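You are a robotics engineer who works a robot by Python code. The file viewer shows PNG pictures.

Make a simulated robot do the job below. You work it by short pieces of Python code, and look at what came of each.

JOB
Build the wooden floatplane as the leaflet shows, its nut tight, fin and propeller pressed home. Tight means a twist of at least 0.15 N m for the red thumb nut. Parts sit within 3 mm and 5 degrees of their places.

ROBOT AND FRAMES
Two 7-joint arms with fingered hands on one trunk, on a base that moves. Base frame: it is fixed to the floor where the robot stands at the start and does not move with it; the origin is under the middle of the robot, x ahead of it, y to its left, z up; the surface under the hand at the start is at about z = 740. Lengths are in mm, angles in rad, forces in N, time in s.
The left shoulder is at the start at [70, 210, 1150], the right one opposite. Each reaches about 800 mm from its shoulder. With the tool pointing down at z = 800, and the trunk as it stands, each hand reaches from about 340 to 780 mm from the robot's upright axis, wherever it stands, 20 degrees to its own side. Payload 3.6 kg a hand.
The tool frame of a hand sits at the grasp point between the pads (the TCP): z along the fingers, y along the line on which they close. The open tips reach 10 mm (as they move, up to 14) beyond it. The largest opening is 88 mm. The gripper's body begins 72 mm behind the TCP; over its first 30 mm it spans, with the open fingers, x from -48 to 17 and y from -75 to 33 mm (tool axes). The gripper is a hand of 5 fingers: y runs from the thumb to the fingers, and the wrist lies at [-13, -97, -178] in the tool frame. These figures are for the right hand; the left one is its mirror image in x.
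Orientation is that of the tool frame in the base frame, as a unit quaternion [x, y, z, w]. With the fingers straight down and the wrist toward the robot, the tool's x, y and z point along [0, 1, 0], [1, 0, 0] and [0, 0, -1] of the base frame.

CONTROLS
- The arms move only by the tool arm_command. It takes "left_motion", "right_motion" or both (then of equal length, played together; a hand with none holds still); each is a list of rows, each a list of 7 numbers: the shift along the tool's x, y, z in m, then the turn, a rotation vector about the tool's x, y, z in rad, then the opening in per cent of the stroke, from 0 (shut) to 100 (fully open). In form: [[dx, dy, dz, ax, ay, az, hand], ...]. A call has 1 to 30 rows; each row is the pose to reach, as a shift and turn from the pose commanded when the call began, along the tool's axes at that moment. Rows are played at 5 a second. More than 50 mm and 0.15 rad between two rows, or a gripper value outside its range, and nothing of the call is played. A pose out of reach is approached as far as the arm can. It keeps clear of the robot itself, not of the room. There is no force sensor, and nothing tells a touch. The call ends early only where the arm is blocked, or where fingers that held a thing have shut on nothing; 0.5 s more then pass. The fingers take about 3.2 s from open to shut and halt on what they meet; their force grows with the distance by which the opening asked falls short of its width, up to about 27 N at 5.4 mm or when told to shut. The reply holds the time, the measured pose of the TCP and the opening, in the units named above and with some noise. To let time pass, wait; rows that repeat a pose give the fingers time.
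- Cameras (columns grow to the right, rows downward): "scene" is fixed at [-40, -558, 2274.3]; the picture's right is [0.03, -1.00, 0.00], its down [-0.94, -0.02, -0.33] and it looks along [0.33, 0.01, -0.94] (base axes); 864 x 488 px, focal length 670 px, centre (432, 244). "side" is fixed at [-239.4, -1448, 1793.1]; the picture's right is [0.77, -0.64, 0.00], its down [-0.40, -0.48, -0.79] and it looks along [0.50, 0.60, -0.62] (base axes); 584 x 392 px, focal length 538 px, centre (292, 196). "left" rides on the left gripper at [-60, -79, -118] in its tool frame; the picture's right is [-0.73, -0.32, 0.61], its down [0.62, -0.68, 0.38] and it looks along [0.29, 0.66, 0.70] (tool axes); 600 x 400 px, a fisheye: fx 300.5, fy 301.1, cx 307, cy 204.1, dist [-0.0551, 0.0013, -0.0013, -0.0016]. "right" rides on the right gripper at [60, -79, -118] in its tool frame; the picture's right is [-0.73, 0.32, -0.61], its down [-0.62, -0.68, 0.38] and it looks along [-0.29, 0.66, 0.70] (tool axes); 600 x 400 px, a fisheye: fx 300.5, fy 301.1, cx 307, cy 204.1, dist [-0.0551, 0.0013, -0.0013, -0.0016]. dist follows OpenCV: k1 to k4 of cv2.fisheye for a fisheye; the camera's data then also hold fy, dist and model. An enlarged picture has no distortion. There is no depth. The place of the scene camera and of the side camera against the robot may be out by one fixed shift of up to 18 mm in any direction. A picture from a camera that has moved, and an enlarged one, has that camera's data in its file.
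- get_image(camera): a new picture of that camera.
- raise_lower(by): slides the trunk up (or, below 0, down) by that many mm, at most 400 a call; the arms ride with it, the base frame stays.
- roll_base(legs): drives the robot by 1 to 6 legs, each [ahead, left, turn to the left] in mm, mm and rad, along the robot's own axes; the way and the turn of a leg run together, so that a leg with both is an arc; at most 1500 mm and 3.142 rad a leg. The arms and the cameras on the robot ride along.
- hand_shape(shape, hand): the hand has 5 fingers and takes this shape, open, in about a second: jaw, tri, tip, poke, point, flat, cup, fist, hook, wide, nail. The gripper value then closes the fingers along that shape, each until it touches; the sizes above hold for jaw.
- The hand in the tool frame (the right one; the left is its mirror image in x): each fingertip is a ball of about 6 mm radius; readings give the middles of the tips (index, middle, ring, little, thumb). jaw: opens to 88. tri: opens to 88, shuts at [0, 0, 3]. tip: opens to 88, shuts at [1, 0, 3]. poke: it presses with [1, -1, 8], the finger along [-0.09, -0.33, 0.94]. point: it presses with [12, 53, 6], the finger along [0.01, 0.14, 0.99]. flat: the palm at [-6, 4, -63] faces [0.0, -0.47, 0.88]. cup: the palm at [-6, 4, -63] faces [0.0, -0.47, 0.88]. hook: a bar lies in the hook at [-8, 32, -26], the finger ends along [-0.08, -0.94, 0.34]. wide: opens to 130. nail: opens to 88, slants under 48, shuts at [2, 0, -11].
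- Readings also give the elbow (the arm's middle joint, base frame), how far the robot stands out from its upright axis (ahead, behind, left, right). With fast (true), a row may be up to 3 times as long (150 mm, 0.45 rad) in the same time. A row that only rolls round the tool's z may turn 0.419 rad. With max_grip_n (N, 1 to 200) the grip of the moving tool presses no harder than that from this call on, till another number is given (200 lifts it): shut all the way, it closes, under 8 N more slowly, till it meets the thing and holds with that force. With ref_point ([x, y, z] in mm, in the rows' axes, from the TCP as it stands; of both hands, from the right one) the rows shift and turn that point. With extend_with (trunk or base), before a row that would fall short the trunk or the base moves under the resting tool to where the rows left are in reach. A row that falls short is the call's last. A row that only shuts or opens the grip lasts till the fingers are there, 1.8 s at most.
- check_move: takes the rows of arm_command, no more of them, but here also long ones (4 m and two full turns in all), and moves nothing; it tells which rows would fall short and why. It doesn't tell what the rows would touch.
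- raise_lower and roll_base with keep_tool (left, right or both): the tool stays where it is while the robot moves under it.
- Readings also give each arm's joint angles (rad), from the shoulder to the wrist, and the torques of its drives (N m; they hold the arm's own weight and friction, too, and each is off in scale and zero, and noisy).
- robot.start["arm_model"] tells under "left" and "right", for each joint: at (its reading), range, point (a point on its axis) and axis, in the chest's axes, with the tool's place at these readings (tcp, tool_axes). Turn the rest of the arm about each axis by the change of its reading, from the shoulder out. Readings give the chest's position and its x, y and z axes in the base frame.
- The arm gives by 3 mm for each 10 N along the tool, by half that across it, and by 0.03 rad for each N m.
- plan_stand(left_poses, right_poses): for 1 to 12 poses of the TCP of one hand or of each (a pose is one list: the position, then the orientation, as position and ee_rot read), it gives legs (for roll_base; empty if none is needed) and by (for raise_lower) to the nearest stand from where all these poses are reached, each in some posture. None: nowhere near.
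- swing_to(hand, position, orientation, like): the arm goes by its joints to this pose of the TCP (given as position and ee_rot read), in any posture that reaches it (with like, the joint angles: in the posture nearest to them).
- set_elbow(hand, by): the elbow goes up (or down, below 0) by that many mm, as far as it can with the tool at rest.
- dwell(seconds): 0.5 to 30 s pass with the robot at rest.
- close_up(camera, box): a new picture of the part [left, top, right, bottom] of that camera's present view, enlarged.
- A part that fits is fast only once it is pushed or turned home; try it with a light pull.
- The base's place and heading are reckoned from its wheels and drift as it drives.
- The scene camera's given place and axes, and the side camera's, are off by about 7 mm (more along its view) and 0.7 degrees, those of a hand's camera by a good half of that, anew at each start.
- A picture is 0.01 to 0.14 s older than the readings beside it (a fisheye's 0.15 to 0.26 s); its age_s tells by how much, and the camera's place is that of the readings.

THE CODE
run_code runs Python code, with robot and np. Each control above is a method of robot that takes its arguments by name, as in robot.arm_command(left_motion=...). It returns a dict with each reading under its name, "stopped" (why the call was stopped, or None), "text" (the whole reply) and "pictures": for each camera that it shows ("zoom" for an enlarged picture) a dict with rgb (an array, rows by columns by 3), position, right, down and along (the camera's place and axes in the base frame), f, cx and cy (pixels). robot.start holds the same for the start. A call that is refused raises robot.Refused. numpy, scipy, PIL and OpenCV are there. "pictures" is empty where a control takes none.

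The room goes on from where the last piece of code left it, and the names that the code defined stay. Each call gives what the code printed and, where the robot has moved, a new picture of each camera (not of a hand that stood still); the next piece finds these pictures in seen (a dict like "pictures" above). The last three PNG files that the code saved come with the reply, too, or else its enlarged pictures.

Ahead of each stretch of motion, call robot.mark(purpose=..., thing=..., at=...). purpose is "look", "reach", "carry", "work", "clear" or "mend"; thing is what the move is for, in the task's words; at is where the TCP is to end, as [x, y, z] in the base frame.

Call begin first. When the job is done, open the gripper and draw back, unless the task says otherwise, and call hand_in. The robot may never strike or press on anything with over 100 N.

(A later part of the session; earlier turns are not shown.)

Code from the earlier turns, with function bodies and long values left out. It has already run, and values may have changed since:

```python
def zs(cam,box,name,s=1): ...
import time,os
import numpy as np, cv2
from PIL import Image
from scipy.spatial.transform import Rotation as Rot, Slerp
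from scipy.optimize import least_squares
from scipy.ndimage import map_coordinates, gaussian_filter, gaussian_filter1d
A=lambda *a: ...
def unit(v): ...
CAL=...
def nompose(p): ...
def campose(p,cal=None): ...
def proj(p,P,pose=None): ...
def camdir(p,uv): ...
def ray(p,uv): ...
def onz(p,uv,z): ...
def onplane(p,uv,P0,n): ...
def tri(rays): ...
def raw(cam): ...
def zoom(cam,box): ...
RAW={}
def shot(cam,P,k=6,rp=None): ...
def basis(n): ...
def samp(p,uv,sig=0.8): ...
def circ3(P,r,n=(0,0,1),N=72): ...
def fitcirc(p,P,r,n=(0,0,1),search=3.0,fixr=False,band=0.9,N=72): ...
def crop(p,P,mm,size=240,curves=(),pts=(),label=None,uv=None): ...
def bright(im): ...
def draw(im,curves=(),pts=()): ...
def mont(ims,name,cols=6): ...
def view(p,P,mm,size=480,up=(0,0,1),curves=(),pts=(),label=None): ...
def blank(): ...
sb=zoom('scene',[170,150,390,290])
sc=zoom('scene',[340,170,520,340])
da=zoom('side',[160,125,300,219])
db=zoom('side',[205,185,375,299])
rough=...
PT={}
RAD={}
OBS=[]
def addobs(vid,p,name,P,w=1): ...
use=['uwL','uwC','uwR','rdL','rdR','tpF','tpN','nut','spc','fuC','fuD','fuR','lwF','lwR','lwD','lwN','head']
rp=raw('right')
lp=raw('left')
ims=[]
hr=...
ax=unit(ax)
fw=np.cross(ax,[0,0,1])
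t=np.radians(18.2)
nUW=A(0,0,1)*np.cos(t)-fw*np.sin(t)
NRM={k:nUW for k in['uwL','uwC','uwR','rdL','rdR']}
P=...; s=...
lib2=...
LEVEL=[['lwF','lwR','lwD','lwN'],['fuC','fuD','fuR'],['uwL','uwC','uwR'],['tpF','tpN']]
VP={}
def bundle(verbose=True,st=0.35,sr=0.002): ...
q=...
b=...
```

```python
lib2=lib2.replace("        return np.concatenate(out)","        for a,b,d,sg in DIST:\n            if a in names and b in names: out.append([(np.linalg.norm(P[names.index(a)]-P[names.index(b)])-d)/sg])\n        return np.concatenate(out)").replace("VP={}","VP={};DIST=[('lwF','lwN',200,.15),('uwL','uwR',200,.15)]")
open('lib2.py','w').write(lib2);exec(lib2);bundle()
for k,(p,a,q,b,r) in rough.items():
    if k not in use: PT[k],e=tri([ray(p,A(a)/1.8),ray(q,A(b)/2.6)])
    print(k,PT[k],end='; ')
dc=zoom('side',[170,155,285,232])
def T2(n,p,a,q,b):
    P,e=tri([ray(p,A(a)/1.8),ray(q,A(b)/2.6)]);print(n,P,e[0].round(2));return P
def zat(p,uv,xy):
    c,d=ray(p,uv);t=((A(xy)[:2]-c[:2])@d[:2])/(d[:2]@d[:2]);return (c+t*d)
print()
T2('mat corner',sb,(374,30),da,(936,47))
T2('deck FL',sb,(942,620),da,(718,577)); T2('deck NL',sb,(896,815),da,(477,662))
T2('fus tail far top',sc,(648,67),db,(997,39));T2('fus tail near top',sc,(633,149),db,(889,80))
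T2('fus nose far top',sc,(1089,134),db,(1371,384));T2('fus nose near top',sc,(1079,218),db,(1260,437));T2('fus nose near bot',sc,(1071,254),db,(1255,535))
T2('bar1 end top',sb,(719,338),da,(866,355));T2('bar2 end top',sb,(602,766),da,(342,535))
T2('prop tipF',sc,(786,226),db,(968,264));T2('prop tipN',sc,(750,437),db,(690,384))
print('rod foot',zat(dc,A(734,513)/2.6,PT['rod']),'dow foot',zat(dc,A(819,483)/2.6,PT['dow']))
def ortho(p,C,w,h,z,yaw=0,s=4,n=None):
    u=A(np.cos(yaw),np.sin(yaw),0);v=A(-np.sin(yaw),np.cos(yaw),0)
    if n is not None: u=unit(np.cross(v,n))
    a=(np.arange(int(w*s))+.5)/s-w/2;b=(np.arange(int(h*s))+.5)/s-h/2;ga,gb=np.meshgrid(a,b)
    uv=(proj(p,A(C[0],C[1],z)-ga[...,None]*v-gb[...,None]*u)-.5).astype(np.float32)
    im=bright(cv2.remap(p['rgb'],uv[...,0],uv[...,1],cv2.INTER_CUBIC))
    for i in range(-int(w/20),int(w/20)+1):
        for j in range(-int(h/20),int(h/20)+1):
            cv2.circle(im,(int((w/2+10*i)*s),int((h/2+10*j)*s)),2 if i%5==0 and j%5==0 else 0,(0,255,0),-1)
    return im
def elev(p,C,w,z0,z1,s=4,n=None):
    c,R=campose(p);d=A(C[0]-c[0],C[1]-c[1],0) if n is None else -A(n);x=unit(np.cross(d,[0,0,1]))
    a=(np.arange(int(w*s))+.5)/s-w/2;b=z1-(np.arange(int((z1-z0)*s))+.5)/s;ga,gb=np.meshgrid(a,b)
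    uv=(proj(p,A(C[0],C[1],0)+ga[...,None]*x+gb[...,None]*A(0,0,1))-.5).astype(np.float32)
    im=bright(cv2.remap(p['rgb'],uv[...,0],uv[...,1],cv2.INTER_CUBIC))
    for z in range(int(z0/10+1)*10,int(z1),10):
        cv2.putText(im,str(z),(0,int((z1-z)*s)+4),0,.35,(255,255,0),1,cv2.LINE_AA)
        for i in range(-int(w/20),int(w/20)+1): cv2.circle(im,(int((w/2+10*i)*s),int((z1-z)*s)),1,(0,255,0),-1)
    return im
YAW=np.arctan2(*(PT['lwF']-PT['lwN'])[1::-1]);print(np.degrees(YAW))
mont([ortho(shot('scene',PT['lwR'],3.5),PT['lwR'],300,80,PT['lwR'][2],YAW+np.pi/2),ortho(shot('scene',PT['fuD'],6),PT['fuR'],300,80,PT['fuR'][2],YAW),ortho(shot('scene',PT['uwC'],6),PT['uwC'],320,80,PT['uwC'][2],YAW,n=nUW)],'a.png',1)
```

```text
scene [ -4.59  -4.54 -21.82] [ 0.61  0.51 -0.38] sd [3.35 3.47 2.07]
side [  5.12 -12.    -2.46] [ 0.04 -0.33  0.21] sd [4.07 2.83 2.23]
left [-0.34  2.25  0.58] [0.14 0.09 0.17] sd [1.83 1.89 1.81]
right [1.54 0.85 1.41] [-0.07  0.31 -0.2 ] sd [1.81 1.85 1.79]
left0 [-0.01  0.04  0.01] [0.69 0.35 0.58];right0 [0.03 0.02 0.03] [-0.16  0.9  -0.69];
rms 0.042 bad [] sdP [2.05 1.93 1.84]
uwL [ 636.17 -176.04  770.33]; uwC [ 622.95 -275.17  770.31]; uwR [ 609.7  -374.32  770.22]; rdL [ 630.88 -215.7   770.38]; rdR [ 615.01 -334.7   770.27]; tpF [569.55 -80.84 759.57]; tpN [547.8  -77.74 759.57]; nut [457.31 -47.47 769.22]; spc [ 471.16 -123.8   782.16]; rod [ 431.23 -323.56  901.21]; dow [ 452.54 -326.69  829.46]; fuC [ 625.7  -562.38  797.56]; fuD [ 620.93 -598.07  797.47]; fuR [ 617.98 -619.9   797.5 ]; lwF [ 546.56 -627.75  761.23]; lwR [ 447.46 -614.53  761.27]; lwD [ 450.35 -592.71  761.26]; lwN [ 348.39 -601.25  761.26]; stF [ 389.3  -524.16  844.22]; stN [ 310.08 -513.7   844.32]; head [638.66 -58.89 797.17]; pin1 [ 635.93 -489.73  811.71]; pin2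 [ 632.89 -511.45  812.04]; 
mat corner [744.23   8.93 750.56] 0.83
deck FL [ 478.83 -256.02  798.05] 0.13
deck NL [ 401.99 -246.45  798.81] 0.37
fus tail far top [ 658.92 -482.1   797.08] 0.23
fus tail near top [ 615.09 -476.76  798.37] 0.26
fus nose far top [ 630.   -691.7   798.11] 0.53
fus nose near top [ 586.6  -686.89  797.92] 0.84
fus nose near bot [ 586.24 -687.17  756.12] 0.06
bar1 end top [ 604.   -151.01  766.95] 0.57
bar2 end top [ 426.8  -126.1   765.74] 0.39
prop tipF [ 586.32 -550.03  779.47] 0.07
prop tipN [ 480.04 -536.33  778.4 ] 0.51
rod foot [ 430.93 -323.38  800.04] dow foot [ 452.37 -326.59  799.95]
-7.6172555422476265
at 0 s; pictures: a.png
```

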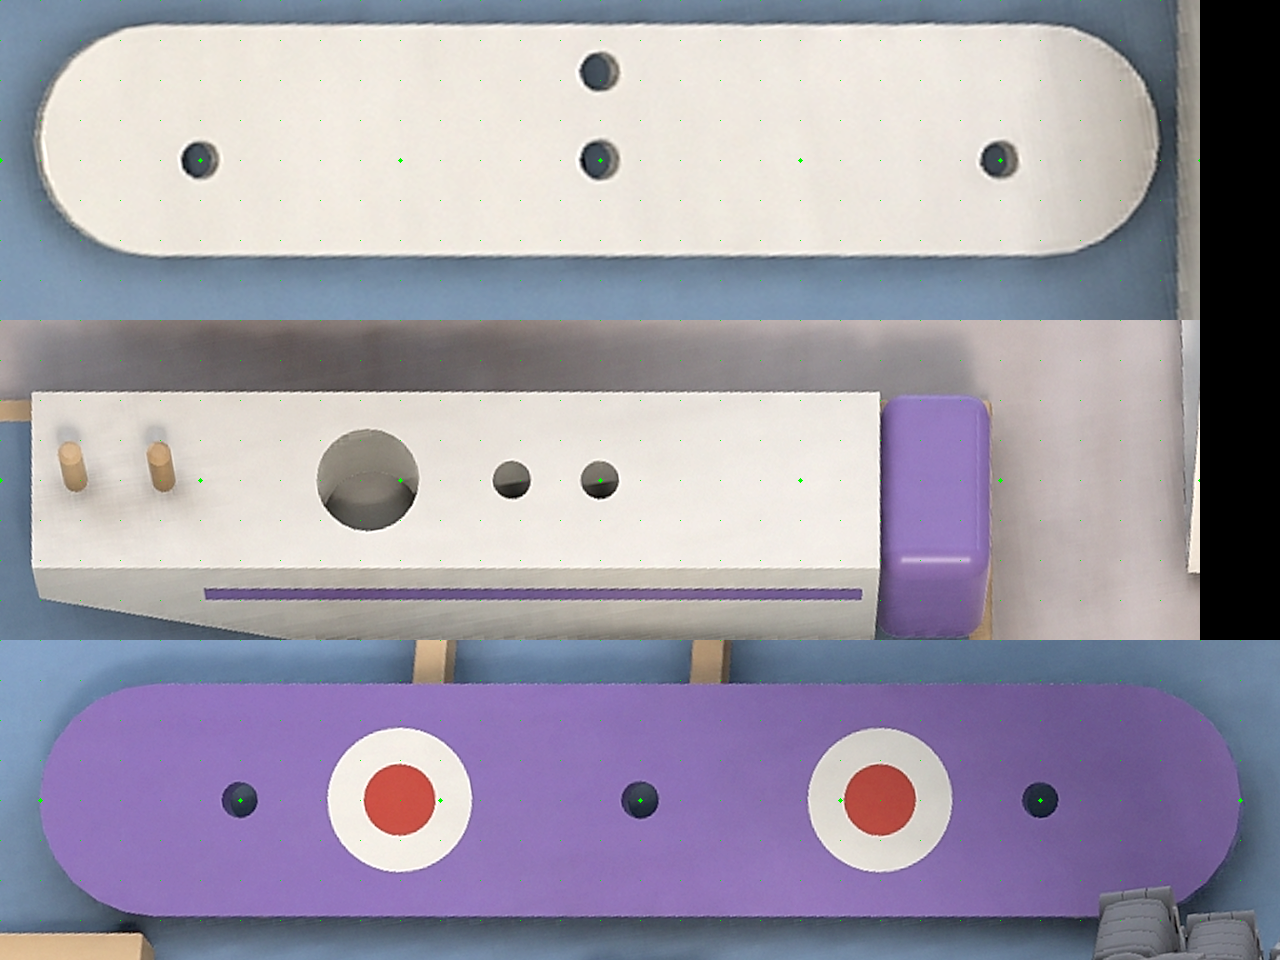

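```python
import inspect
PT['prop']=A(533.2,-543.2,779); PT['fin']=onz(sb,A(255,615)/1.8,765)
print(PT['fin'])
ims=[elev(shot('side',PT[k]),PT[k],50,740,860,5) for k in['stF','prop','spc','nut','head','fin']]
mont(ims,'a.png',6)
ims=[elev(shot('side',PT['rod']-A(0,0,50)),PT['rod'],70,790,910,5),
 elev(shot('side',A(608,-716,776)),PT['fuR']+98*unit(PT['fuR']-PT['fuC']),70,720,840,5,n=unit(PT['fuR']-PT['fuC'])),
 elev(shot('side',PT['lwR']),PT['lwR']+24*unit(PT['lwR']-PT['lwD']),50,720,840,5,n=unit(PT['lwR']-PT['lwD'])),
 elev(shot('side',PT['uwR']),PT['uwC']-20*ax,110,720,840,5,n=-ax)]
Image.fromarray(np.hstack(ims)).save('b.png')
ims=[view(shot('right',PT['fin']+A(0,0,15),4,rp),PT['fin']+A(0,0,15),45,400)[0],view(shot('left',PT['fin']+A(0,0,15),4,lp),PT['fin']+A(0,0,15),45,400)[0],ortho(shot('scene',PT['fin']),PT['fin'],80,80,765,YAW,5),
view(shot('left',PT['uwC'],3,lp),PT['uwC']+A(15,20,0),70,400)[0],view(shot('right',PT['rod'],6,rp),PT['rod']-A(0,0,20),30,400)[0],ortho(shot('scene',PT['nut']),PT['nut'],80,80,PT['nut'][2],YAW,5)]
mont(ims,'c.png',3)
```

```text
[483.76  14.49 765.  ]
at 0 s; pictures: a.png, b.png, c.png
```

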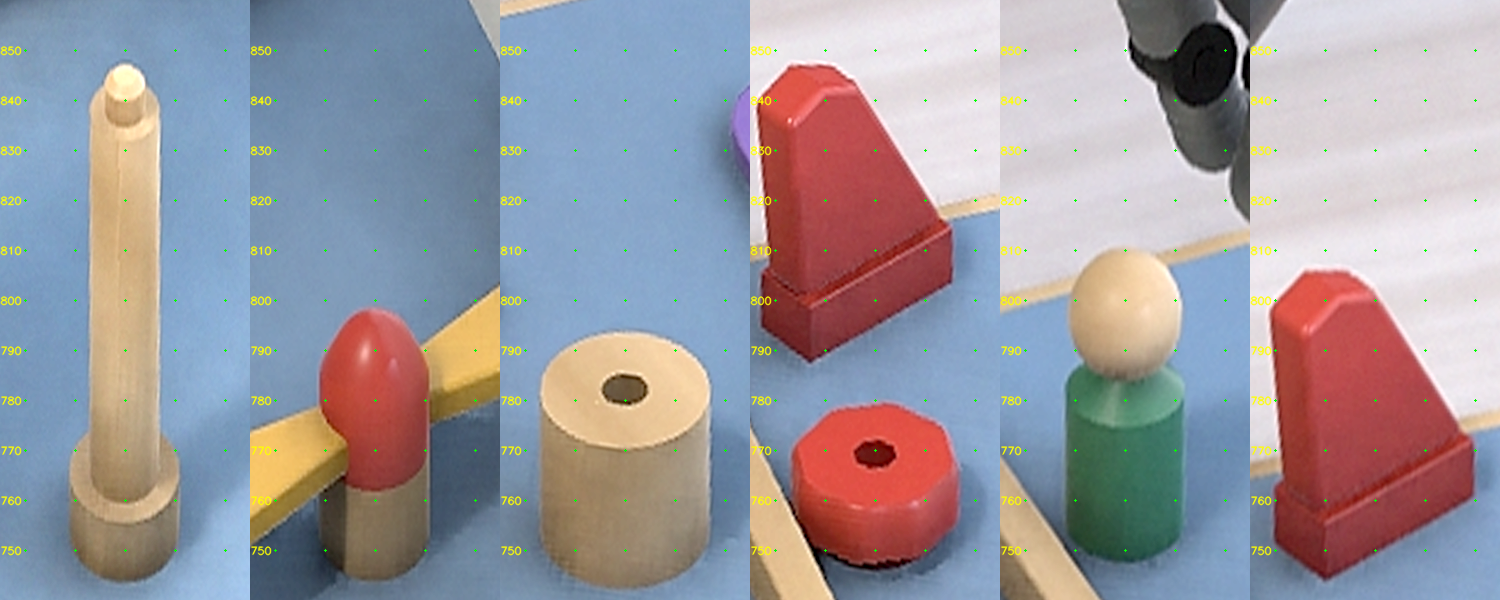

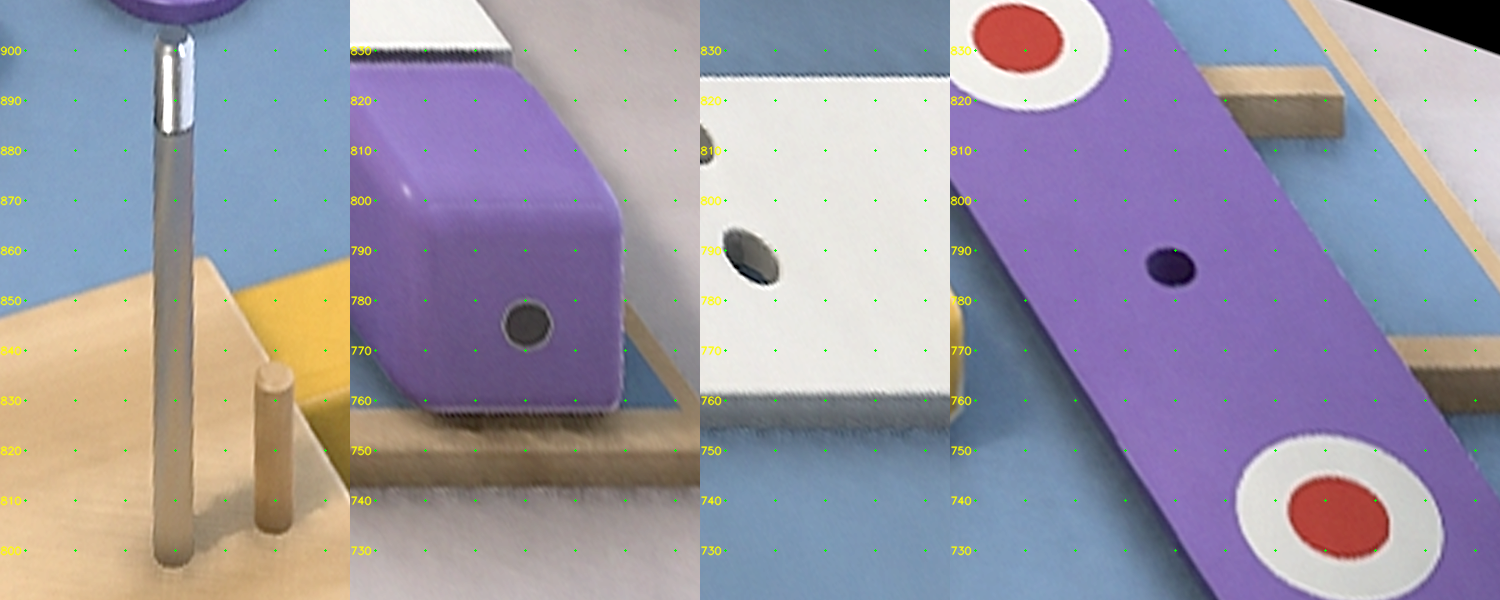

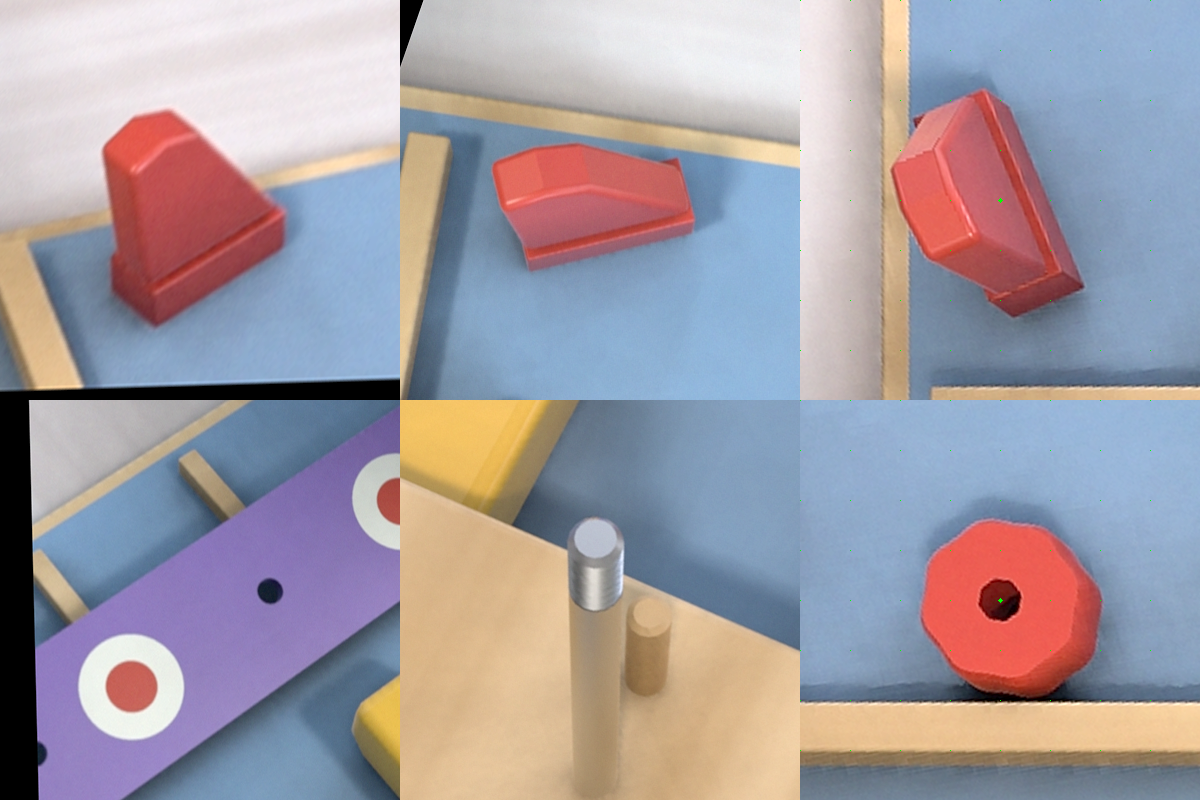

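```python
lib3=r'''
AM=robot.start['arm_model']
def rodr(a,t):
    K=np.array([[0,-a[2],a[1]],[a[2],0,-a[0]],[-a[1],a[0],0]]);return np.eye(3)+np.sin(t)*K+(1-np.cos(t))*K@K
_AM={h:(A(AM[h]['at']),A(AM[h]['point']),A([unit(a) for a in AM[h]['axis']]),A(AM[h]['tcp']),A(AM[h]['tool_axes']).T,A(AM[h]['range'])) for h in AM}
def fk(h,q):
    at,pts,axs,tcp,TA,rg=_AM[h];R=np.eye(3);t=np.zeros(3);Ps=[];As=[]
    for i in range(7):
        Ps.append(R@pts[i]+t);As.append(R@axs[i]);Ri=rodr(axs[i],q[i]-at[i]);t=t+R@(pts[i]-Ri@pts[i]);R=R@Ri
    return R@tcp+t,R@TA,A(Ps),A(As)
def ik(h,P,Rt,q0,it=80):
    rg=_AM[h][5];q=A(q0)
    for k in range(it):
        p,R,Ps,As=fk(h,q);e=np.concatenate([(P-p)/300,Rot.from_matrix(Rt@R.T).as_rotvec()])
        if np.linalg.norm(e)<1e-3: return q,True
        J=np.vstack([np.cross(As,p-Ps).T/300,As.T]);m=np.ones(7)
        for _ in range(3):
            Jm=J*m;dq=Jm.T@np.linalg.solve(Jm@Jm.T+1e-3*np.eye(6),e)
            bad=((q<=rg[:,0]+.021)&(dq<0))|((q>=rg[:,1]-.021)&(dq>0))
            if not bad.any():break
            m[bad]=0
        dq*=min(1,.3/max(abs(dq).max(),1e-9));q=np.clip(q+dq,rg[:,0]+.02,rg[:,1]-.02)
    return q,False
def Rz(deg): return rodr(A(0,0,1),np.radians(deg))
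def down(psi,pitch=0,roll=0):
    """tool straight down, tool y at heading psi (deg); pitch>0 tips tool z toward +tool y; roll about tool y"""
    return Rz(psi)@A([[0,1,0],[1,0,0],[0,0,-1]])@rodr(A(1,0,0),-np.radians(pitch))@rodr(A(0,1,0),np.radians(roll))
'''
open('lib3.py','w').write(lib3);exec(lib3)
def yawrange(h,P,base=(0,0,0),zc=1150,psi0=None,pitch=0):
    Rb=Rz(base[2]);Pc=Rb.T@(A(P)-A(base[0],base[1],zc))-A(3.7,-1.7,0)
    if psi0 is None: psi0=np.degrees(np.arctan2(Pc[1]-(210 if h=='left' else -210),Pc[0]-70))+base[2]; psi0=round(psi0/5)*5
    s=1 if h=='right' else -1
    for seed in([0.3,.9,s*.9,1.5,1.0,-1.0,.8],AM[h]['at']):
        q0,ok=ik(h,Pc,Rb.T@down(psi0,pitch),seed,200)
        if ok:break
    if not ok: return None
    out=[]
    for d in(-5,5):
        q=q0;psi=psi0
        while abs(psi-psi0)<270:
            q2,ok=ik(h,Pc,Rb.T@down(psi+d,pitch),q)
            if not ok:break
            q=q2;psi+=d
        out.append(psi)
    return out
tg={'lw':(447,-610,762),'fus':(622,-595,785),'asm':(435,-324,815),'nutA':(431,-324,897),'tail':(551,-340,885),'fin':(484,14,785),'uw':(623,-275,770),'pilot':(639,-59,790),'stN':(310,-514,820)}
for base,zc in[((0,0,0),1150),((0,0,0),1300),((0,-200,-7.6),1300),((0,-270,-7.6),1200)]:
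    print(base,zc)
    for h in('right','left'): print('  ',h,{k:yawrange(h,P,base,zc) for k,P in tg.items()})
```

```text
(0, 0, 0) 1150
   right {'lw': [-145, 35], 'fus': None, 'asm': [-110, 165], 'nutA': [-50, 135], 'tail': [-100, 100], 'fin': [-85, 160], 'uw': [-105, 75], 'pilot': [-45, 80], 'stN': [-70, 160]}
   left {'lw': None, 'fus': None, 'asm': None, 'nutA': None, 'tail': None, 'fin': [-165, 95], 'uw': None, 'pilot': [-65, 30], 'stN': None}
(0, 0, 0) 1300
   right {'lw': [-95, -15], 'fus': None, 'asm': [-100, 185], 'nutA': [-70, 200], 'tail': [-135, 95], 'fin': [-50, 120], 'uw': [-55, 25], 'pilot': [-15, 30], 'stN': [-230, 150]}
   left {'lw': None, 'fus': None, 'asm': None, 'nutA': None, 'tail': None, 'fin': [-125, 55], 'uw': None, 'pilot': None, 'stN': None}
(0, -200, -7.6) 1300
   right {'lw': [-135, 70], 'fus': None, 'asm': [-60, 180], 'nutA': [-40, 215], 'tail': [-50, 105], 'fin': None, 'uw': None, 'pilot': None, 'stN': [-90, 250]}
   left {'lw': None, 'fus': None, 'asm': [-150, 25], 'nutA': [-175, 45], 'tail': [-105, 20], 'fin': [-265, 90], 'uw': None, 'pilot': [-55, 60], 'stN': [-105, -40]}
(0, -270, -7.6) 1200
   right {'lw': [-85, 145], 'fus': [-80, 45], 'asm': [-25, 185], 'nutA': [-105, 185], 'tail': [-80, 120], 'fin': None, 'uw': [-25, 50], 'pilot': None, 'stN': [-55, 265]}
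   left {'lw': None, 'fus': None, 'asm': [-200, 80], 'nutA': [-200, 90], 'tail': [-135, 70], 'fin': [-195, 110], 'uw': [-85, 60], 'pilot': [-80, 100], 'stN': [-170, -20]}
at 0 s; pictures: none, as the robot has not moved
```

```python
s1=zoom('side',[0,0,330,392]); Image.fromarray(bright(cv2.resize(s1['rgb'],None,fx=2,fy=2,interpolation=cv2.INTER_CUBIC))).save('a.png')
S=RAW['scene'];D=RAW['side']
print('table NL',onz(S,(98,308),741),'NR',onz(S,(698,407),741),'FL',onz(S,(178,74),741))
print('mat NL',onz(S,(168,312),753),'NR',onz(S,(479,363),753))
print('float tips',onz(S,(295,317),788),onz(S,(350,326),788),onz(S,(318,217),788))
print('lantern top',tri([ray(S,(406,142)),ray(D,(329,151))]),tri([ray(S,(475,147)),ray(D,(366,176))]),tri([ray(S,(441,104)),ray(D,(368,134))]))
print('leaflet',tri([ray(S,(541,111)),ray(D,(422,166))]),tri([ray(S,(520,218)),ray(D,(369,261))]))
print('base corner',[onz(D,uv,z) for uv,z in[((122,270),300),((160,320),300),((60,370),300)]])
print('leg',onz(D,(192,308),0),onz(S,(603,404),0))
s2=zoom('scene',[0,290,300,488]); Image.fromarray(bright(s2['rgb'])).save('b.png')
```

```text
table NL [333.83 234.14 741.  ] NR [  147.06 -1170.37   741.  ] FL [987.94 148.09 741.  ]
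mat NL [326.57  62.44 753.  ] NR [ 229.52 -670.    753.  ]
float tips [ 315.78 -243.88  788.  ] [ 298.77 -371.53  788.  ] [ 565.02 -274.94  788.  ]
lantern top (array([ 703.37, -485.4 ,  921.06]), array([1.31, 1.31])) (array([ 695.63, -644.72,  921.73]), array([1.32, 1.32])) (array([ 771.72, -565.34,  987.24]), array([3.86, 3.86]))
leaflet (array([ 745.32, -784.7 , 1007.26]), array([0.05, 0.05])) (array([ 594.76, -770.56,  750.41]), array([0.33, 0.33]))
base corner [array([185.74,  96.91, 300.  ]), array([ 179.79, -212.83,  300.  ]), array([-165.33, -185.39,  300.  ])]
leg [398.93   2.44   0.  ] [  237.72 -1144.69     0.  ]
at 0 s; pictures: a.png, b.png
```

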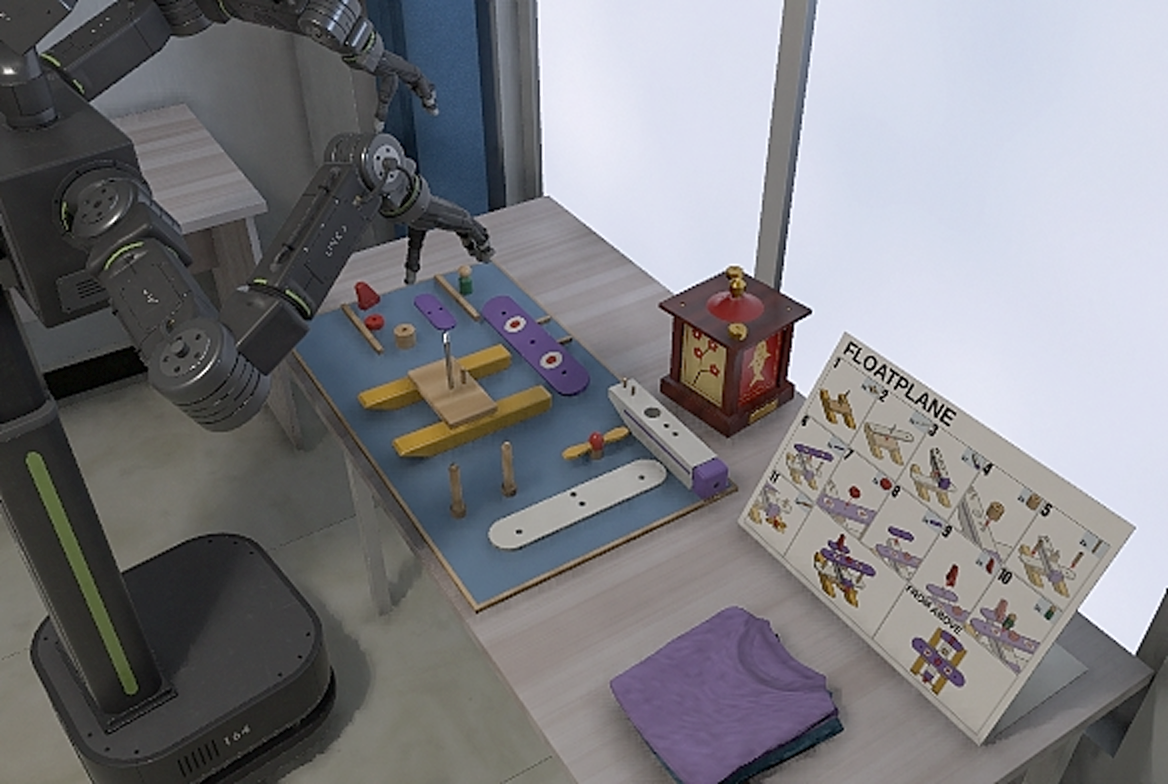

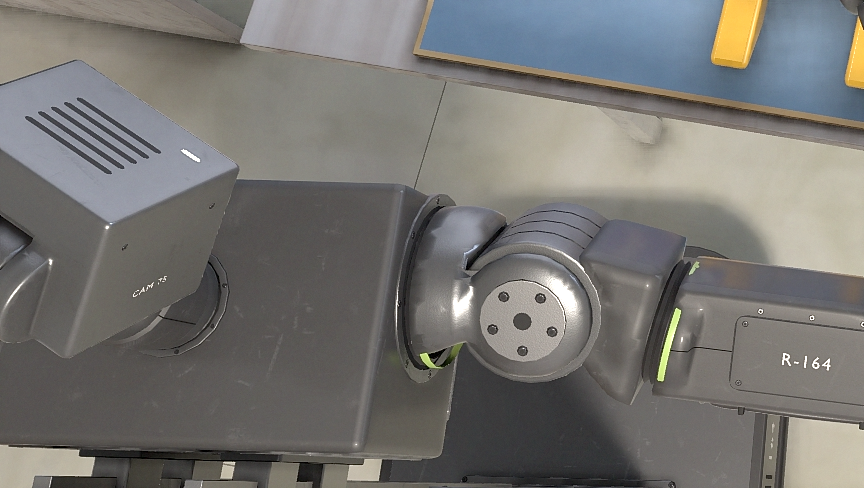

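```python
lib4=r'''
YD=-7.6; U=Rz(YD)[:,0]; V=Rz(YD)[:,1]; Z=A(0,0,1)
def best(h,P,Rt,base,zc,seeds=None):
    Rb=Rz(base[2]);Pc=Rb.T@(A(P)-A(base[0],base[1],zc))-A(3.7,-1.7,0);Rc=Rb.T@Rt;rg=_AM[h][5];s=1 if h=='right' else -1
    W=Pc+Rc@A(-13*s,-97,-178)
    if np.linalg.norm(W-A(67,-210*s,0))>598: return -9,None
    def f(q):
        p,R,Ps,As=fk(h,q);m=np.minimum(q-rg[:,0],rg[:,1]-q)
        return np.concatenate([(p-Pc)*.3,Rot.from_matrix(Rc@R.T).as_rotvec()*60,np.exp(-m*4),[max(0,150+s*Ps[3][1]-max(0,Ps[3][0]-200))*.02]])
    out=(-9,None)
    for sd in seeds or [[.4,.8,s*.7,1.5,s*1.3,-1,s*.8],[.4,.8,s*.7,1.5,-s*1.5,1,-s*2.],[.4,.8,s*.7,1.5,-s*1.5,1,s*2.],[.4,.8,s*.7,1.5,s*1.3,-1,-s*1.5]]:
        r=least_squares(f,sd,method='lm',max_nfev=250)
        if np.linalg.norm(r.fun[:6])<.6:
            q=r.x;m=np.minimum(q-rg[:,0],rg[:,1]-q).min()
            if m>out[0]+.01:out=(m,q)
    return out
'''
open('lib4.py','w').write(lib4);exec(lib4)
O=A(431.2,-323.6,0)
def W(u,v,z): return O+u*U+v*V+z*Z
poses={'R':[('lwPick',(480,-614,762),down(82.4)),('lwHi',W(5,-33,915),down(-7.6)),('lwLo',W(5,-33,810),down(-7.6)),('fusPick',(622,-595,785),down(-7.6)),('fusHi',W(35,0,940),down(-97.6)),('fusLo',W(35,0,840),down(-97.6)),
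 ('stN',(310,-514,820),down(60)),('stL',W(0,100,860),down(50)),('stR',W(0,-100,860),down(50)),('uw',(620,-300,770),down(-7.6,18)),('nut0',W(0,0,900),down(-20)),('nut1',W(0,0,900),down(160))],
 'L':[('fusPick',(622,-595,785),down(-7.6)),('fusHi',W(35,0,940),down(-97.6)),('fusLo',W(35,0,840),down(-97.6)),('uw',(625,-250,770),down(-7.6,18)),('uwPl',W(0,25,890),down(-7.6)),('nut0',W(0,0,900),down(60)),('nut1',W(0,0,900),down(-120)),
 ('finA',(484,14,785),down(106)),('finAp',W(120,0,885),down(-97.6)),('finB',(484,14,785),down(-74)),('finBp',W(120,0,885),down(82.4)),('pilot',(639,-59,790),down(0))]}
t0=time.time()
for bu,bv in[(-400,0),(-400,-100),(-400,-180)]:
    b=W(bu,bv,0);base=(b[0],b[1],-7.6);print('stand',bu,bv,b[:2])
    for H,h in(('R','right'),('L','left')):
        print('  ',H,' '.join('%s[%s]'%(n,' '.join('%.2f'%m if m>-1 else '-' for m in [best(h,P,R,base,zc)[0] for zc in(1100,1200,1300,1400)])) for n,P,R in poses[H]))
    if time.time()-t0>200:break
print(time.time()-t0)
```

```text
stand -400 0 [  34.71 -270.7 ]
   R lwPick[0.44 0.48 0.40 -] lwHi[0.18 -0.20 0.04 0.30] lwLo[-0.19 0.06 0.31 0.51] fusPick[0.62 0.75 0.80 -] fusHi[0.00 0.04 0.04 0.01] fusLo[0.04 0.04 0.01 -] stN[0.03 0.24 0.54 0.93] stL[0.50 0.58 0.64 0.58] stR[0.20 0.34 0.59 0.94] uw[0.26 0.39 0.25 -] nut0[- -0.17 0.14 0.25] nut1[0.13 0.22 0.24 0.20]
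   L fusPick[- - - -] fusHi[0.61 0.64 0.74 0.80] fusLo[0.64 0.74 0.80 0.70] uw[0.32 0.54 0.71 -] uwPl[0.19 0.21 0.12 0.35] nut0[0.13 - - 0.03] nut1[0.58 0.63 0.66 0.68] finA[-0.02 -0.13 0.00 0.20] finAp[0.62 0.68 0.71 0.54] finB[0.63 0.80 0.85 0.68] finBp[-0.08 -0.05 - -] pilot[0.54 0.66 0.82 0.43]
stand -400 -100 [  21.49 -369.82]
   R lwPick[0.58 0.63 0.59 -] lwHi[- 0.26 0.19 0.22] lwLo[0.26 0.19 0.24 0.38] fusPick[0.54 0.63 0.71 -] fusHi[- - - -] fusLo[- - - -] stN[-0.03 0.19 0.50 0.89] stL[0.37 0.38 0.36 0.23] stR[0.29 0.43 0.67 0.87] uw[0.20 0.11 - -] nut0[0.17 0.12 0.11 0.12] nut1[0.07 0.14 0.13 -]
   L fusPick[0.09 - - -] fusHi[0.53 0.57 0.71 0.78] fusLo[0.57 0.71 0.78 0.82] uw[0.48 0.65 0.88 -] uwPl[0.02 0.13 0.16 0.42] nut0[0.14 - -0.18 -0.07] nut1[0.47 0.54 0.61 0.65] finA[0.16 0.07 0.20 0.37] finAp[0.53 0.61 0.67 0.65] finB[0.44 0.59 0.59 -] finBp[0.02 0.04 0.05 -0.04] pilot[0.67 0.83 0.98 -]
stand -400 -180 [  10.91 -449.12]
   R lwPick[0.65 0.71 0.68 -] lwHi[0.16 0.12 0.12 0.14] lwLo[0.12 0.12 0.14 0.06] fusPick[0.51 0.57 0.50 -] fusHi[- - - -] fusLo[- - - -] stN[0.03 0.24 0.54 0.94] stL[0.13 0.12 0.06 -] stR[0.45 0.58 0.65 0.64] uw[- - - -] nut0[-0.00 -0.03 -0.02 0.02] nut1[-0.08 -0.04 - -]
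   L fusPick[0.38 0.30 - -] fusHi[0.41 0.54 0.66 0.74] fusLo[0.54 0.66 0.74 0.76] uw[0.67 0.81 1.04 -] uwPl[-0.02 0.10 0.32 0.49] nut0[0.08 -0.24 -0.13 0.01] nut1[0.33 0.45 0.54 0.60] finA[0.28 0.29 0.35 -] finAp[0.44 0.54 0.60 0.57] finB[0.25 0.35 - -] finBp[0.03 0.06 0.09 0.00] pilot[0.77 0.94 0.66 -]
64.35858368873596
at 0 s; pictures: none, as the robot has not moved
```

```python
for h in('right','left'):
    p,R,Ps,As=fk(h,np.zeros(7));print(h,p,'\n',R,'\n',np.hstack([Ps,As]))
```

```text
right [  39.64 -197.22 -797.76] 
 [[-0.   0.8 -0.6]
 [ 1.  -0.  -0. ]
 [-0.  -0.6 -0.8]] 
 [[  67.4  -140.4     0.5     0.     -1.      0.  ]
 [  67.41 -208.4     0.61   -1.      0.     -0.  ]
 [  67.62 -208.64  -91.4     0.     -0.     -1.  ]
 [  97.2  -208.97 -306.06   -0.     -1.      0.  ]
 [  68.3  -209.15 -399.37    0.     -0.     -1.  ]
 [  68.79 -209.4  -597.36    0.     -1.      0.  ]
 [  68.97 -209.5  -652.38    0.     -0.     -1.  ]]
left [  39.54  198.23 -798.45] 
 [[-0.   0.8 -0.6]
 [ 1.  -0.  -0. ]
 [-0.  -0.6 -0.8]] 
 [[  67.4   144.3     0.1     0.     -1.      0.  ]
 [  67.32  212.2     0.02    1.      0.      0.  ]
 [  67.56  212.09  -92.06   -0.      0.      1.  ]
 [  97.15  211.71 -306.76   -0.     -1.      0.  ]
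 [  68.27  211.51 -400.08   -0.      0.      1.  ]
 [  68.74  211.21 -598.07    0.     -1.      0.  ]
 [  68.88  211.06 -653.11   -0.      0.      1.  ]]
at 0 s; pictures: none, as the robot has not moved
```

```python
lib4=r'''
YD=-7.6; U=Rz(YD)[:,0]; V=Rz(YD)[:,1]; Z=A(0,0,1)
_Z={h:fk(h,np.zeros(7)) for h in('left','right')}
def sols(h,P,Rt,base,zc,N=90):
    """all swivel angles x 2 wrist branches: joints, margin, elbow (chest frame)"""
    Rb=Rz(base[2]);Pc=Rb.T@(A(P)-A(base[0],base[1],zc))-A(3.7,-1.7,0);Rc=Rb.T@Rt;rg=_AM[h][5];s=1 if h=='right' else -1
    p0,R0,Ps,As=_Z[h];Rh=Rc@R0.T;S=Ps[1];w=Pc-Rh@(p0-Ps[5])-S;d=np.linalg.norm(w)
    a=A(29,0,-306.7);b=A(-29,0,-291.3);La,Lb=np.linalg.norm(a),np.linalg.norm(b)
    if d>598 or d<240: return None
    q4=np.arccos((d*d-La*La-Lb*Lb)/2/La/Lb)+np.arctan(29/306.7)+np.arctan(29/291.3)
    R4=Rot.from_euler('y',-q4);w0=a+R4.apply(b);ax=np.cross(w0,w)
    Ru=Rot.from_rotvec(np.outer(np.arange(N)*2*np.pi/N,unit(w)))*Rot.from_rotvec(unit(ax)*np.arctan2(np.linalg.norm(ax),w0@w))
    e=Ru.as_euler('YXZ')*A(-1,-s,-s);g=((Ru*R4).inv()*Rot.from_matrix(Rh)).as_euler('ZYZ')*A(-s,-1,-s)
    wrap=lambda x:(x+np.pi)%(2*np.pi)-np.pi
    g2=wrap(g*A(1,-1,1)+A(np.pi,0,np.pi));E=S+Ru.apply(a);out=[]
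    for gg in(g,g2):
        q=np.hstack([e,np.full((N,1),q4),gg]);m=np.minimum(q-rg[:,0],rg[:,1]-q).min(1);m=np.minimum(m,q[:,1]+.15)
        out.append((q,m,E))
    return out
def best(h,P,Rt,base,zc,br=0):
    o=sols(h,P,Rt,base,zc)
    if o is None: return -9,None,None
    q,m,E=o[br];i=m.argmax();return m[i],q[i],E[i]
'''
open('lib4.py','w').write(lib4);exec(lib4)
need=[('right',p) for p in poses['R'] if p[0] in('lwPick','lwHi','lwLo','stN','stL','stR')]+[('left',p) for p in poses['L'] if p[0] in('fusPick','fusHi','uw','uwPl','finA','finAp','pilot')]
res=[]
for hd in(-20,-14,-7.6,0):
  for bu in(-460,-430,-400,-370):
    for bv in(-40,-70,-100,-130,-160,-190):
        b=W(bu,bv,0);base=(b[0],b[1],hd)
        ms=[max((best(h,p[1],p[2],base,zc)[0],zc) for zc in(1050,1100,1150,1200,1250,1300,1350)) for h,p in need]
        res.append((min(m for m,z in ms),hd,bu,bv,ms))
res.sort(key=lambda r:-r[0]);print([p[0] for h,p in need])
for r in res[:12]: print(round(r[0],2),r[1:4],' '.join('%.2f@%d'%m for m in r[4]))
```

```text
['lwPick', 'lwHi', 'lwLo', 'stN', 'stL', 'stR', 'fusPick', 'fusHi', 'uw', 'uwPl', 'finA', 'finAp', 'pilot']
0.06 (-20, -370, -40) 0.55@1200 0.20@1050 0.26@1350 0.73@1350 0.12@1250 0.67@1300 0.09@1050 0.57@1350 0.72@1350 0.25@1350 0.06@1050 0.84@1350 0.98@1350
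0.05 (-7.6, -370, -130) 0.75@1250 0.10@1050 0.15@1350 0.62@1350 0.05@1200 0.63@1350 0.08@1050 0.71@1350 0.82@1300 0.31@1350 0.27@1350 0.73@1350 1.06@1300
0.04 (-20, -400, -40) 0.49@1150 0.21@1050 0.23@1350 0.81@1350 0.10@1200 0.65@1300 0.04@1050 0.68@1350 0.72@1300 0.24@1350 0.10@1350 0.83@1350 1.03@1350
0.04 (-14, -370, -70) 0.65@1250 0.19@1050 0.23@1350 0.67@1350 0.13@1200 0.68@1350 0.04@1050 0.63@1350 0.74@1300 0.26@1350 0.13@1350 0.80@1350 1.05@1350
0.03 (-14, -370, -100) 0.68@1250 0.11@1050 0.17@1350 0.67@1350 0.03@1200 0.64@1300 0.14@1050 0.63@1350 0.80@1300 0.30@1350 0.19@1350 0.79@1350 1.02@1300
0.02 (-20, -370, -70) 0.60@1150 0.13@1050 0.18@1350 0.72@1350 0.02@1250 0.62@1300 0.18@1050 0.56@1350 0.76@1350 0.29@1350 0.12@1350 0.83@1350 1.06@1350
0.02 (-14, -400, -100) 0.63@1200 0.13@1050 0.14@1350 0.74@1350 0.02@1150 0.63@1250 0.10@1050 0.74@1350 0.80@1300 0.28@1350 0.24@1350 0.73@1300 1.06@1300
0.01 (-7.6, -400, -130) 0.71@1200 0.14@1050 0.14@1350 0.69@1350 0.05@1150 0.64@1300 0.01@1050 0.74@1350 0.81@1250 0.29@1350 0.34@1350 0.65@1350 0.99@1250
0.01 (-14, -430, -100) 0.55@1200 0.14@1050 0.16@1300 0.82@1350 0.01@1050 0.62@1200 0.01@1050 0.78@1350 0.79@1250 0.27@1350 0.31@1350 0.66@1300 0.98@1250
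0.0 (0, -400, -190) 0.82@1250 0.08@1050 0.07@1300 0.66@1350 0.02@1050 0.60@1300 0.00@1050 0.66@1350 0.86@1200 0.45@1350 0.40@1350 0.51@1300 0.94@1200
0.0 (0, -370, -190) 0.84@1250 0.06@1050 0.08@1350 0.61@1350 0.00@1150 0.58@1350 0.08@1050 0.71@1350 0.87@1250 0.40@1350 0.38@1350 0.59@1300 0.94@1250
0.0 (-20, -400, -70) 0.53@1200 0.13@1050 0.16@1300 0.80@1350 0.00@1200 0.60@1250 0.16@1050 0.66@1350 0.78@1300 0.27@1350 0.16@1350 0.81@1350 1.00@1300
at 0 s; pictures: none, as the robot has not moved
```

```python
for bu,bv in[(-420,-60),(-450,-60),(-470,-50),(-450,-20)]:
    b=W(bu,bv,0);base=(b[0],b[1],-7.6)
    print(bu,bv,b[:2],' '.join('%s[%s]'%(n,' '.join('%.2f'%best('right',P,R,base,zc)[0] for zc in(1100,1150,1200,1250))) for n,P,R in poses['R'][:3]))
for bu,bv in[(-400,-230),(-420,-260),(-400,-280)]:
    b=W(bu,bv,0);base=(b[0],b[1],-7.6)
    print(bu,bv,b[:2],' '.join('%s[%s]'%(n,' '.join('%.2f'%max(-1,best('left',P,R,base,zc)[0]) for zc in(1150,1250,1350))) for n,P,R in poses['L']))
RAD.update(rod=3,dow=3,stF=3,stN=3,pin1=2.2,pin2=2.2,uwL=4.55,uwR=4.55,uwC=4.75,rdL=18.2,rdR=18.2)
PT['rod']=A(431.0,-323.6,902.8);ims=[]
for k in['rod','dow','stF','stN','pin1','pin2']:
    for cam in['scene','side','right']:
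        s=shot(cam,PT[k],rp=rp);Q,rr,inl=fitcirc(s,PT[k],RAD[k],search=.9,band=.6,fixr=True)
        ims.append(crop(s,Q,7,130,[circ3(Q,rr,N=24)],label='%s %.2f %.1f'%(k,rr,inl)));print(k,cam,Q,end=';')
mont(ims,'a.png',9)
```

```text
-420 -60 [   6.95 -327.53] lwPick[0.53 0.56 0.56 0.53] lwHi[0.27 0.24 0.22 0.20] lwLo[0.21 0.20 0.18 0.20]
-450 -60 [ -22.78 -323.56] lwPick[0.47 0.50 0.48 0.45] lwHi[0.29 0.26 0.24 0.24] lwLo[0.24 0.24 0.23 0.24]
-470 -50 [ -41.28 -311.  ] lwPick[0.40 0.43 0.40 -9.00] lwHi[0.31 0.30 0.29 0.27] lwLo[0.29 0.27 0.28 0.29]
-450 -20 [ -17.49 -283.91] lwPick[0.41 0.42 0.42 0.36] lwHi[0.34 0.31 0.29 0.27] lwLo[0.29 0.27 0.25 0.27]
-400 -230 [   4.29 -498.68] fusPick[0.29 0.13 -1.00] fusHi[0.43 0.57 0.68] fusLo[0.57 0.68 0.70] uw[0.87 1.01 0.54] uwPl[0.05 0.22 0.50] nut0[0.01 0.01 0.03] nut1[0.32 0.44 0.56] finA[0.23 0.30 0.44] finAp[0.45 0.52 0.52] finB[0.13 -1.00 -1.00] finBp[0.04 0.08 0.13] pilot[0.92 0.68 -1.00]
-420 -260 [ -19.5  -525.77] fusPick[0.33 0.15 -1.00] fusHi[0.37 0.51 0.61] fusLo[0.51 0.61 0.60] uw[0.98 0.99 -1.00] uwPl[0.14 0.31 0.58] nut0[0.00 0.03 0.09] nut1[0.27 0.41 0.49] finA[0.29 0.36 -1.00] finAp[0.36 0.43 0.39] finB[-1.00 -1.00 -1.00] finBp[0.03 0.08 0.17] pilot[0.79 -1.00 -1.00]
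-400 -280 [  -2.32 -548.24] fusPick[0.43 0.30 -1.00] fusHi[0.32 0.51 0.62] fusLo[0.51 0.62 0.59] uw[0.99 1.06 -1.00] uwPl[0.10 0.28 0.55] nut0[-0.04 -0.01 0.06] nut1[0.25 0.38 0.50] finA[0.35 0.39 -1.00] finAp[0.36 0.42 0.41] finB[-1.00 -1.00 -1.00] finBp[0.01 0.09 0.16] pilot[0.81 -1.00 -1.00]
rod scene [ 431.39 -322.81  902.8 ];rod side [ 430.66 -323.64  902.8 ];rod right [ 431.17 -322.93  902.8 ];dow scene [ 453.26 -326.55  829.46];dow side [ 453.07 -327.52  829.46];dow right [ 451.43 -326.25  829.46];stF scene [ 390.09 -524.45  844.22];stF side [ 389.8  -524.41  844.22];stF right [ 388.   -525.12  844.22];stN scene [ 310.75 -513.77  844.32];stN side [ 310.51 -514.42  844.32];stN right [ 309.91 -514.57  844.32];pin1 scene [ 635.94 -489.34  811.71];pin1 side [ 635.86 -488.5   811.71];pin1 right [ 636.54 -490.09  811.71];pin2 scene [ 633.24 -512.37  812.04];pin2 side [ 633.48 -511.77  812.04];pin2 right [ 633.17 -512.09  812.04];
at 0 s; pictures: a.png
```

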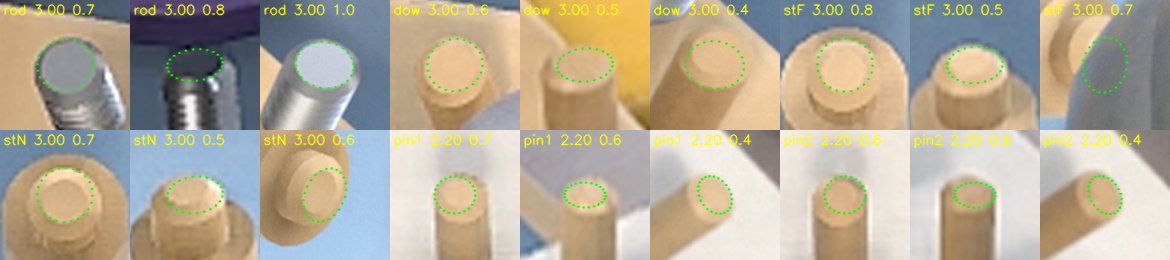

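```python
lib5=r'''
def fitcyl(p,P0,P1,r,search=2.5,dr=.6,N=24):
    """side edges of a cylinder: returns point on the axis plane, plane normal, radius, edge strengths"""
    c,R=campose(p);P0=A(P0);P1=A(P1);M=(P0+P1)/2;n=unit(np.cross(M-c,P1-P0))
    L=P0+np.linspace(0,1,N)[:,None]*(P1-P0);s=np.arange(-r-search-dr-1,r+search+dr+1,.05)
    I=samp(p,proj(p,L[:,None]+s[None,:,None]*n))
    G=np.median(np.linalg.norm(gaussian_filter1d(I,3,axis=1,order=1),axis=-1),0)
    o,rr=np.meshgrid(np.arange(-search,search,.025),np.arange(r-dr,r+dr+.001,.025))
    a=np.interp(o-rr,s,G);b=np.interp(o+rr,s,G);i=(a*b).argmax()
    return M+o.flat[i]*n,n,rr.flat[i],(a.flat[i]*20,b.flat[i]*20)
def vcyl(pics,xy,z0,z1,r,search=2.5,show=None,name=''):
    xy=A(xy)[:2]
    for it in range(2):
        F=[fitcyl(p,[*xy,z0],[*xy,z1],r,search if it==0 else min(search,1.5)) for p in pics]
        Nn=A([f[1][:2] for f in F]);b=A([f[1][:2]@(f[0][:2]-xy) for f in F])
        d=np.linalg.solve(Nn.T@Nn+1e-3*np.eye(2),Nn.T@b);xy=xy+d
    print(name,xy,'res',Nn@d-b,'r',A([f[2] for f in F]))
    if show is not None:
        for p,f in zip(pics,F):
            L=np.linspace([*xy,z0],[*xy,z1],8)
            show.append(view(p,L.mean(0),max((z1-z0)*.7,r*2.5),200,curves=[np.vstack([L+f[1]*f[2],L-f[1]*f[2]])],label=name+' '+p['cam'])[0])
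    return xy
# ---------- motion
def Rq(q): return Rot.from_quat(q).as_matrix()
if 'LAST' not in globals():
    LAST=robot.start;CMD={h:[A(LAST[h+'_position']),Rq(LAST[h+'_ee_rot']),100.] for h in('left','right')};LOG=[]
def meas(h): return A(LAST[h+'_position']),Rq(LAST[h+'_ee_rot'])
def ang(Ra,Rb): return Rot.from_matrix(Rb@Ra.T).as_rotvec()
def ypr(R):
    psi=np.degrees(np.arctan2(R[1,1],R[0,1]));pitch=np.degrees(np.arcsin(np.clip(R[2,1],-1,1)));M=down(psi,pitch).T@R
    return A(psi,pitch,np.degrees(np.arctan2(M[0,2],M[2,2])))
def status(hs=('left','right')):
    for h in([hs] if isinstance(hs,str) else hs):
        P,R=meas(h);print(h,'P',P,'ypr',ypr(R),'err',P-CMD[h][0],np.degrees(ang(CMD[h][1],R)),'w',LAST[h+'_width'],'q',A(LAST[h+'_joint angles']),'zc',LAST['chest position'][2],'t',LAST['clock'])
def took(r):
    global LAST
    if 'left_position' in r: LAST=r;LOG.append({k:v for k,v in r.items() if k!='pictures'})
    if r.get('stopped'): print('STOPPED:',r['stopped'])
    return r
def sync(h): CMD[h][0],CMD[h][1]=meas(h)
def path(h,wps,v=40,w=.13,blend=2,start=None,gv=9):
    """wps: (P,R,grip[,v]) with None = keep; returns smooth poses, one a row"""
    P,R,g=start or CMD[h];Ps=[P];Rs=[R];gs=[g];T=[0]
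    for wp in wps:
        P2=P if wp[0] is None else A(wp[0]);R2=R if wp[1] is None else wp[1];g2=g if wp[2] is None else wp[2];vv=wp[3] if len(wp)>3 else v
        T.append(T[-1]+max(np.linalg.norm(P2-P)/vv,np.linalg.norm(ang(R,R2))/w,abs(g2-g)/gv,.05));P,R,g=P2,R2,g2;Ps.append(P);Rs.append(R);gs.append(g)
    T=A(T);Ps=A(Ps);n=int(np.ceil(T[-1]+blend-1e-6));T*=(n-blend)/T[-1];S=Slerp(T,Rot.from_matrix(A(Rs)));out=[]
    for i in range(1,n+1):
        t=np.clip(np.linspace(i-blend,i,11),0,T[-1])
        out.append((A([np.interp(t,T,Ps[:,k]).mean() for k in range(3)]),S(t).mean().as_matrix(),float(np.interp(t,T,gs).mean())))
    return out
def rows(h,ps):
    P,R,_=CMD[h];return [[*map(float,R.T@(p-P)/1000),*map(float,Rot.from_matrix(R.T@r).as_rotvec()),float(min(max(g,0),100))] for p,r,g in ps]
def check(**k):
    n=max(len(p) for p in k.values());idx=np.unique(np.linspace(0,n-1,min(n,30)).round().astype(int))
    r=robot.check_move(**{h+'_motion':rows(h,[p[min(i,len(p)-1)] for i in idx]) for h,p in k.items()});print('check',n,r['text'][:500]);return r
def play(left=None,right=None,**kw):
    k={h:list(p) for h,p in(('left',left),('right',right)) if p};n=max(len(p) for p in k.values())
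    for p in k.values(): p+=[p[-1]]*(n-len(p))
    for i in range(0,n,30):
        r=took(robot.arm_command(**{h+'_motion':rows(h,p[i:i+30]) for h,p in k.items()},**kw))
        if r.get('stopped'):
            for h in k: sync(h);CMD[h][2]=k[h][i:i+30][-1][2]
            status(list(k));raise RuntimeError('stopped: '+str(r['stopped']))
        for h,p in k.items(): CMD[h]=list(p[i:i+30][-1])
    status(list(k));return r
def go(h,wps,v=40,w=.13,blend=2,**kw): return play(**{h:path(h,wps,v,w,blend)},**kw)
def grip(h,g,n=1,**kw): return play(**{h:[(CMD[h][0],CMD[h][1],g)]*n},**kw)
def pc(mm): return mm/88*100
def mark(p,t,at): robot.mark(purpose=p,thing=t,at=[float(round(x,1)) for x in at])
'''
open('lib5.py','w').write(lib5);exec(lib5)
ims=[]
for k,z0,z1,r,cams in[('rod',835,880,4,'scene side right'),('dow',812,826,4,'scene side right'),('stF',780,825,7,'scene side right'),('stN',780,825,7,'scene side right'),('pin1',801,809,3,'scene side right'),('pin2',801,809,3,'scene side right')]:
    pics=[shot(c,[*PT[k][:2],(z0+z1)/2],rp=rp) for c in cams.split()]
    PT[k][:2]=vcyl(pics,PT[k],z0,z1,r,1.5,ims,k)
mont(ims,'a.png',9)
d=PT['dow']-PT['rod'];print(np.degrees(np.arctan2(d[1],d[0])),np.hypot(*d[:2]))
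```

```text
rod [ 431.13 -323.16] res [ 0.06 -0.01 -0.05] r [3.92 3.95 4.37]
dow [ 453.09 -326.04] res [-0.7   0.18  0.56] r [4.6  3.85 3.95]
stF [ 389.28 -524.16] res [-0.08  0.08  0.07] r [6.98 7.08 7.03]
stN [ 309.97 -513.63] res [-0.02  0.04  0.03] r [7.1  7.05 7.03]
pin1 [ 635.48 -489.82] res [-0.19  0.09  0.14] r [2.95 3.   2.87]
pin2 [ 632.71 -511.67] res [-0.12  0.06  0.09] r [2.97 2.97 2.87]
-7.464428083323349 22.149805493982143
at 0 s; pictures: a.png
```

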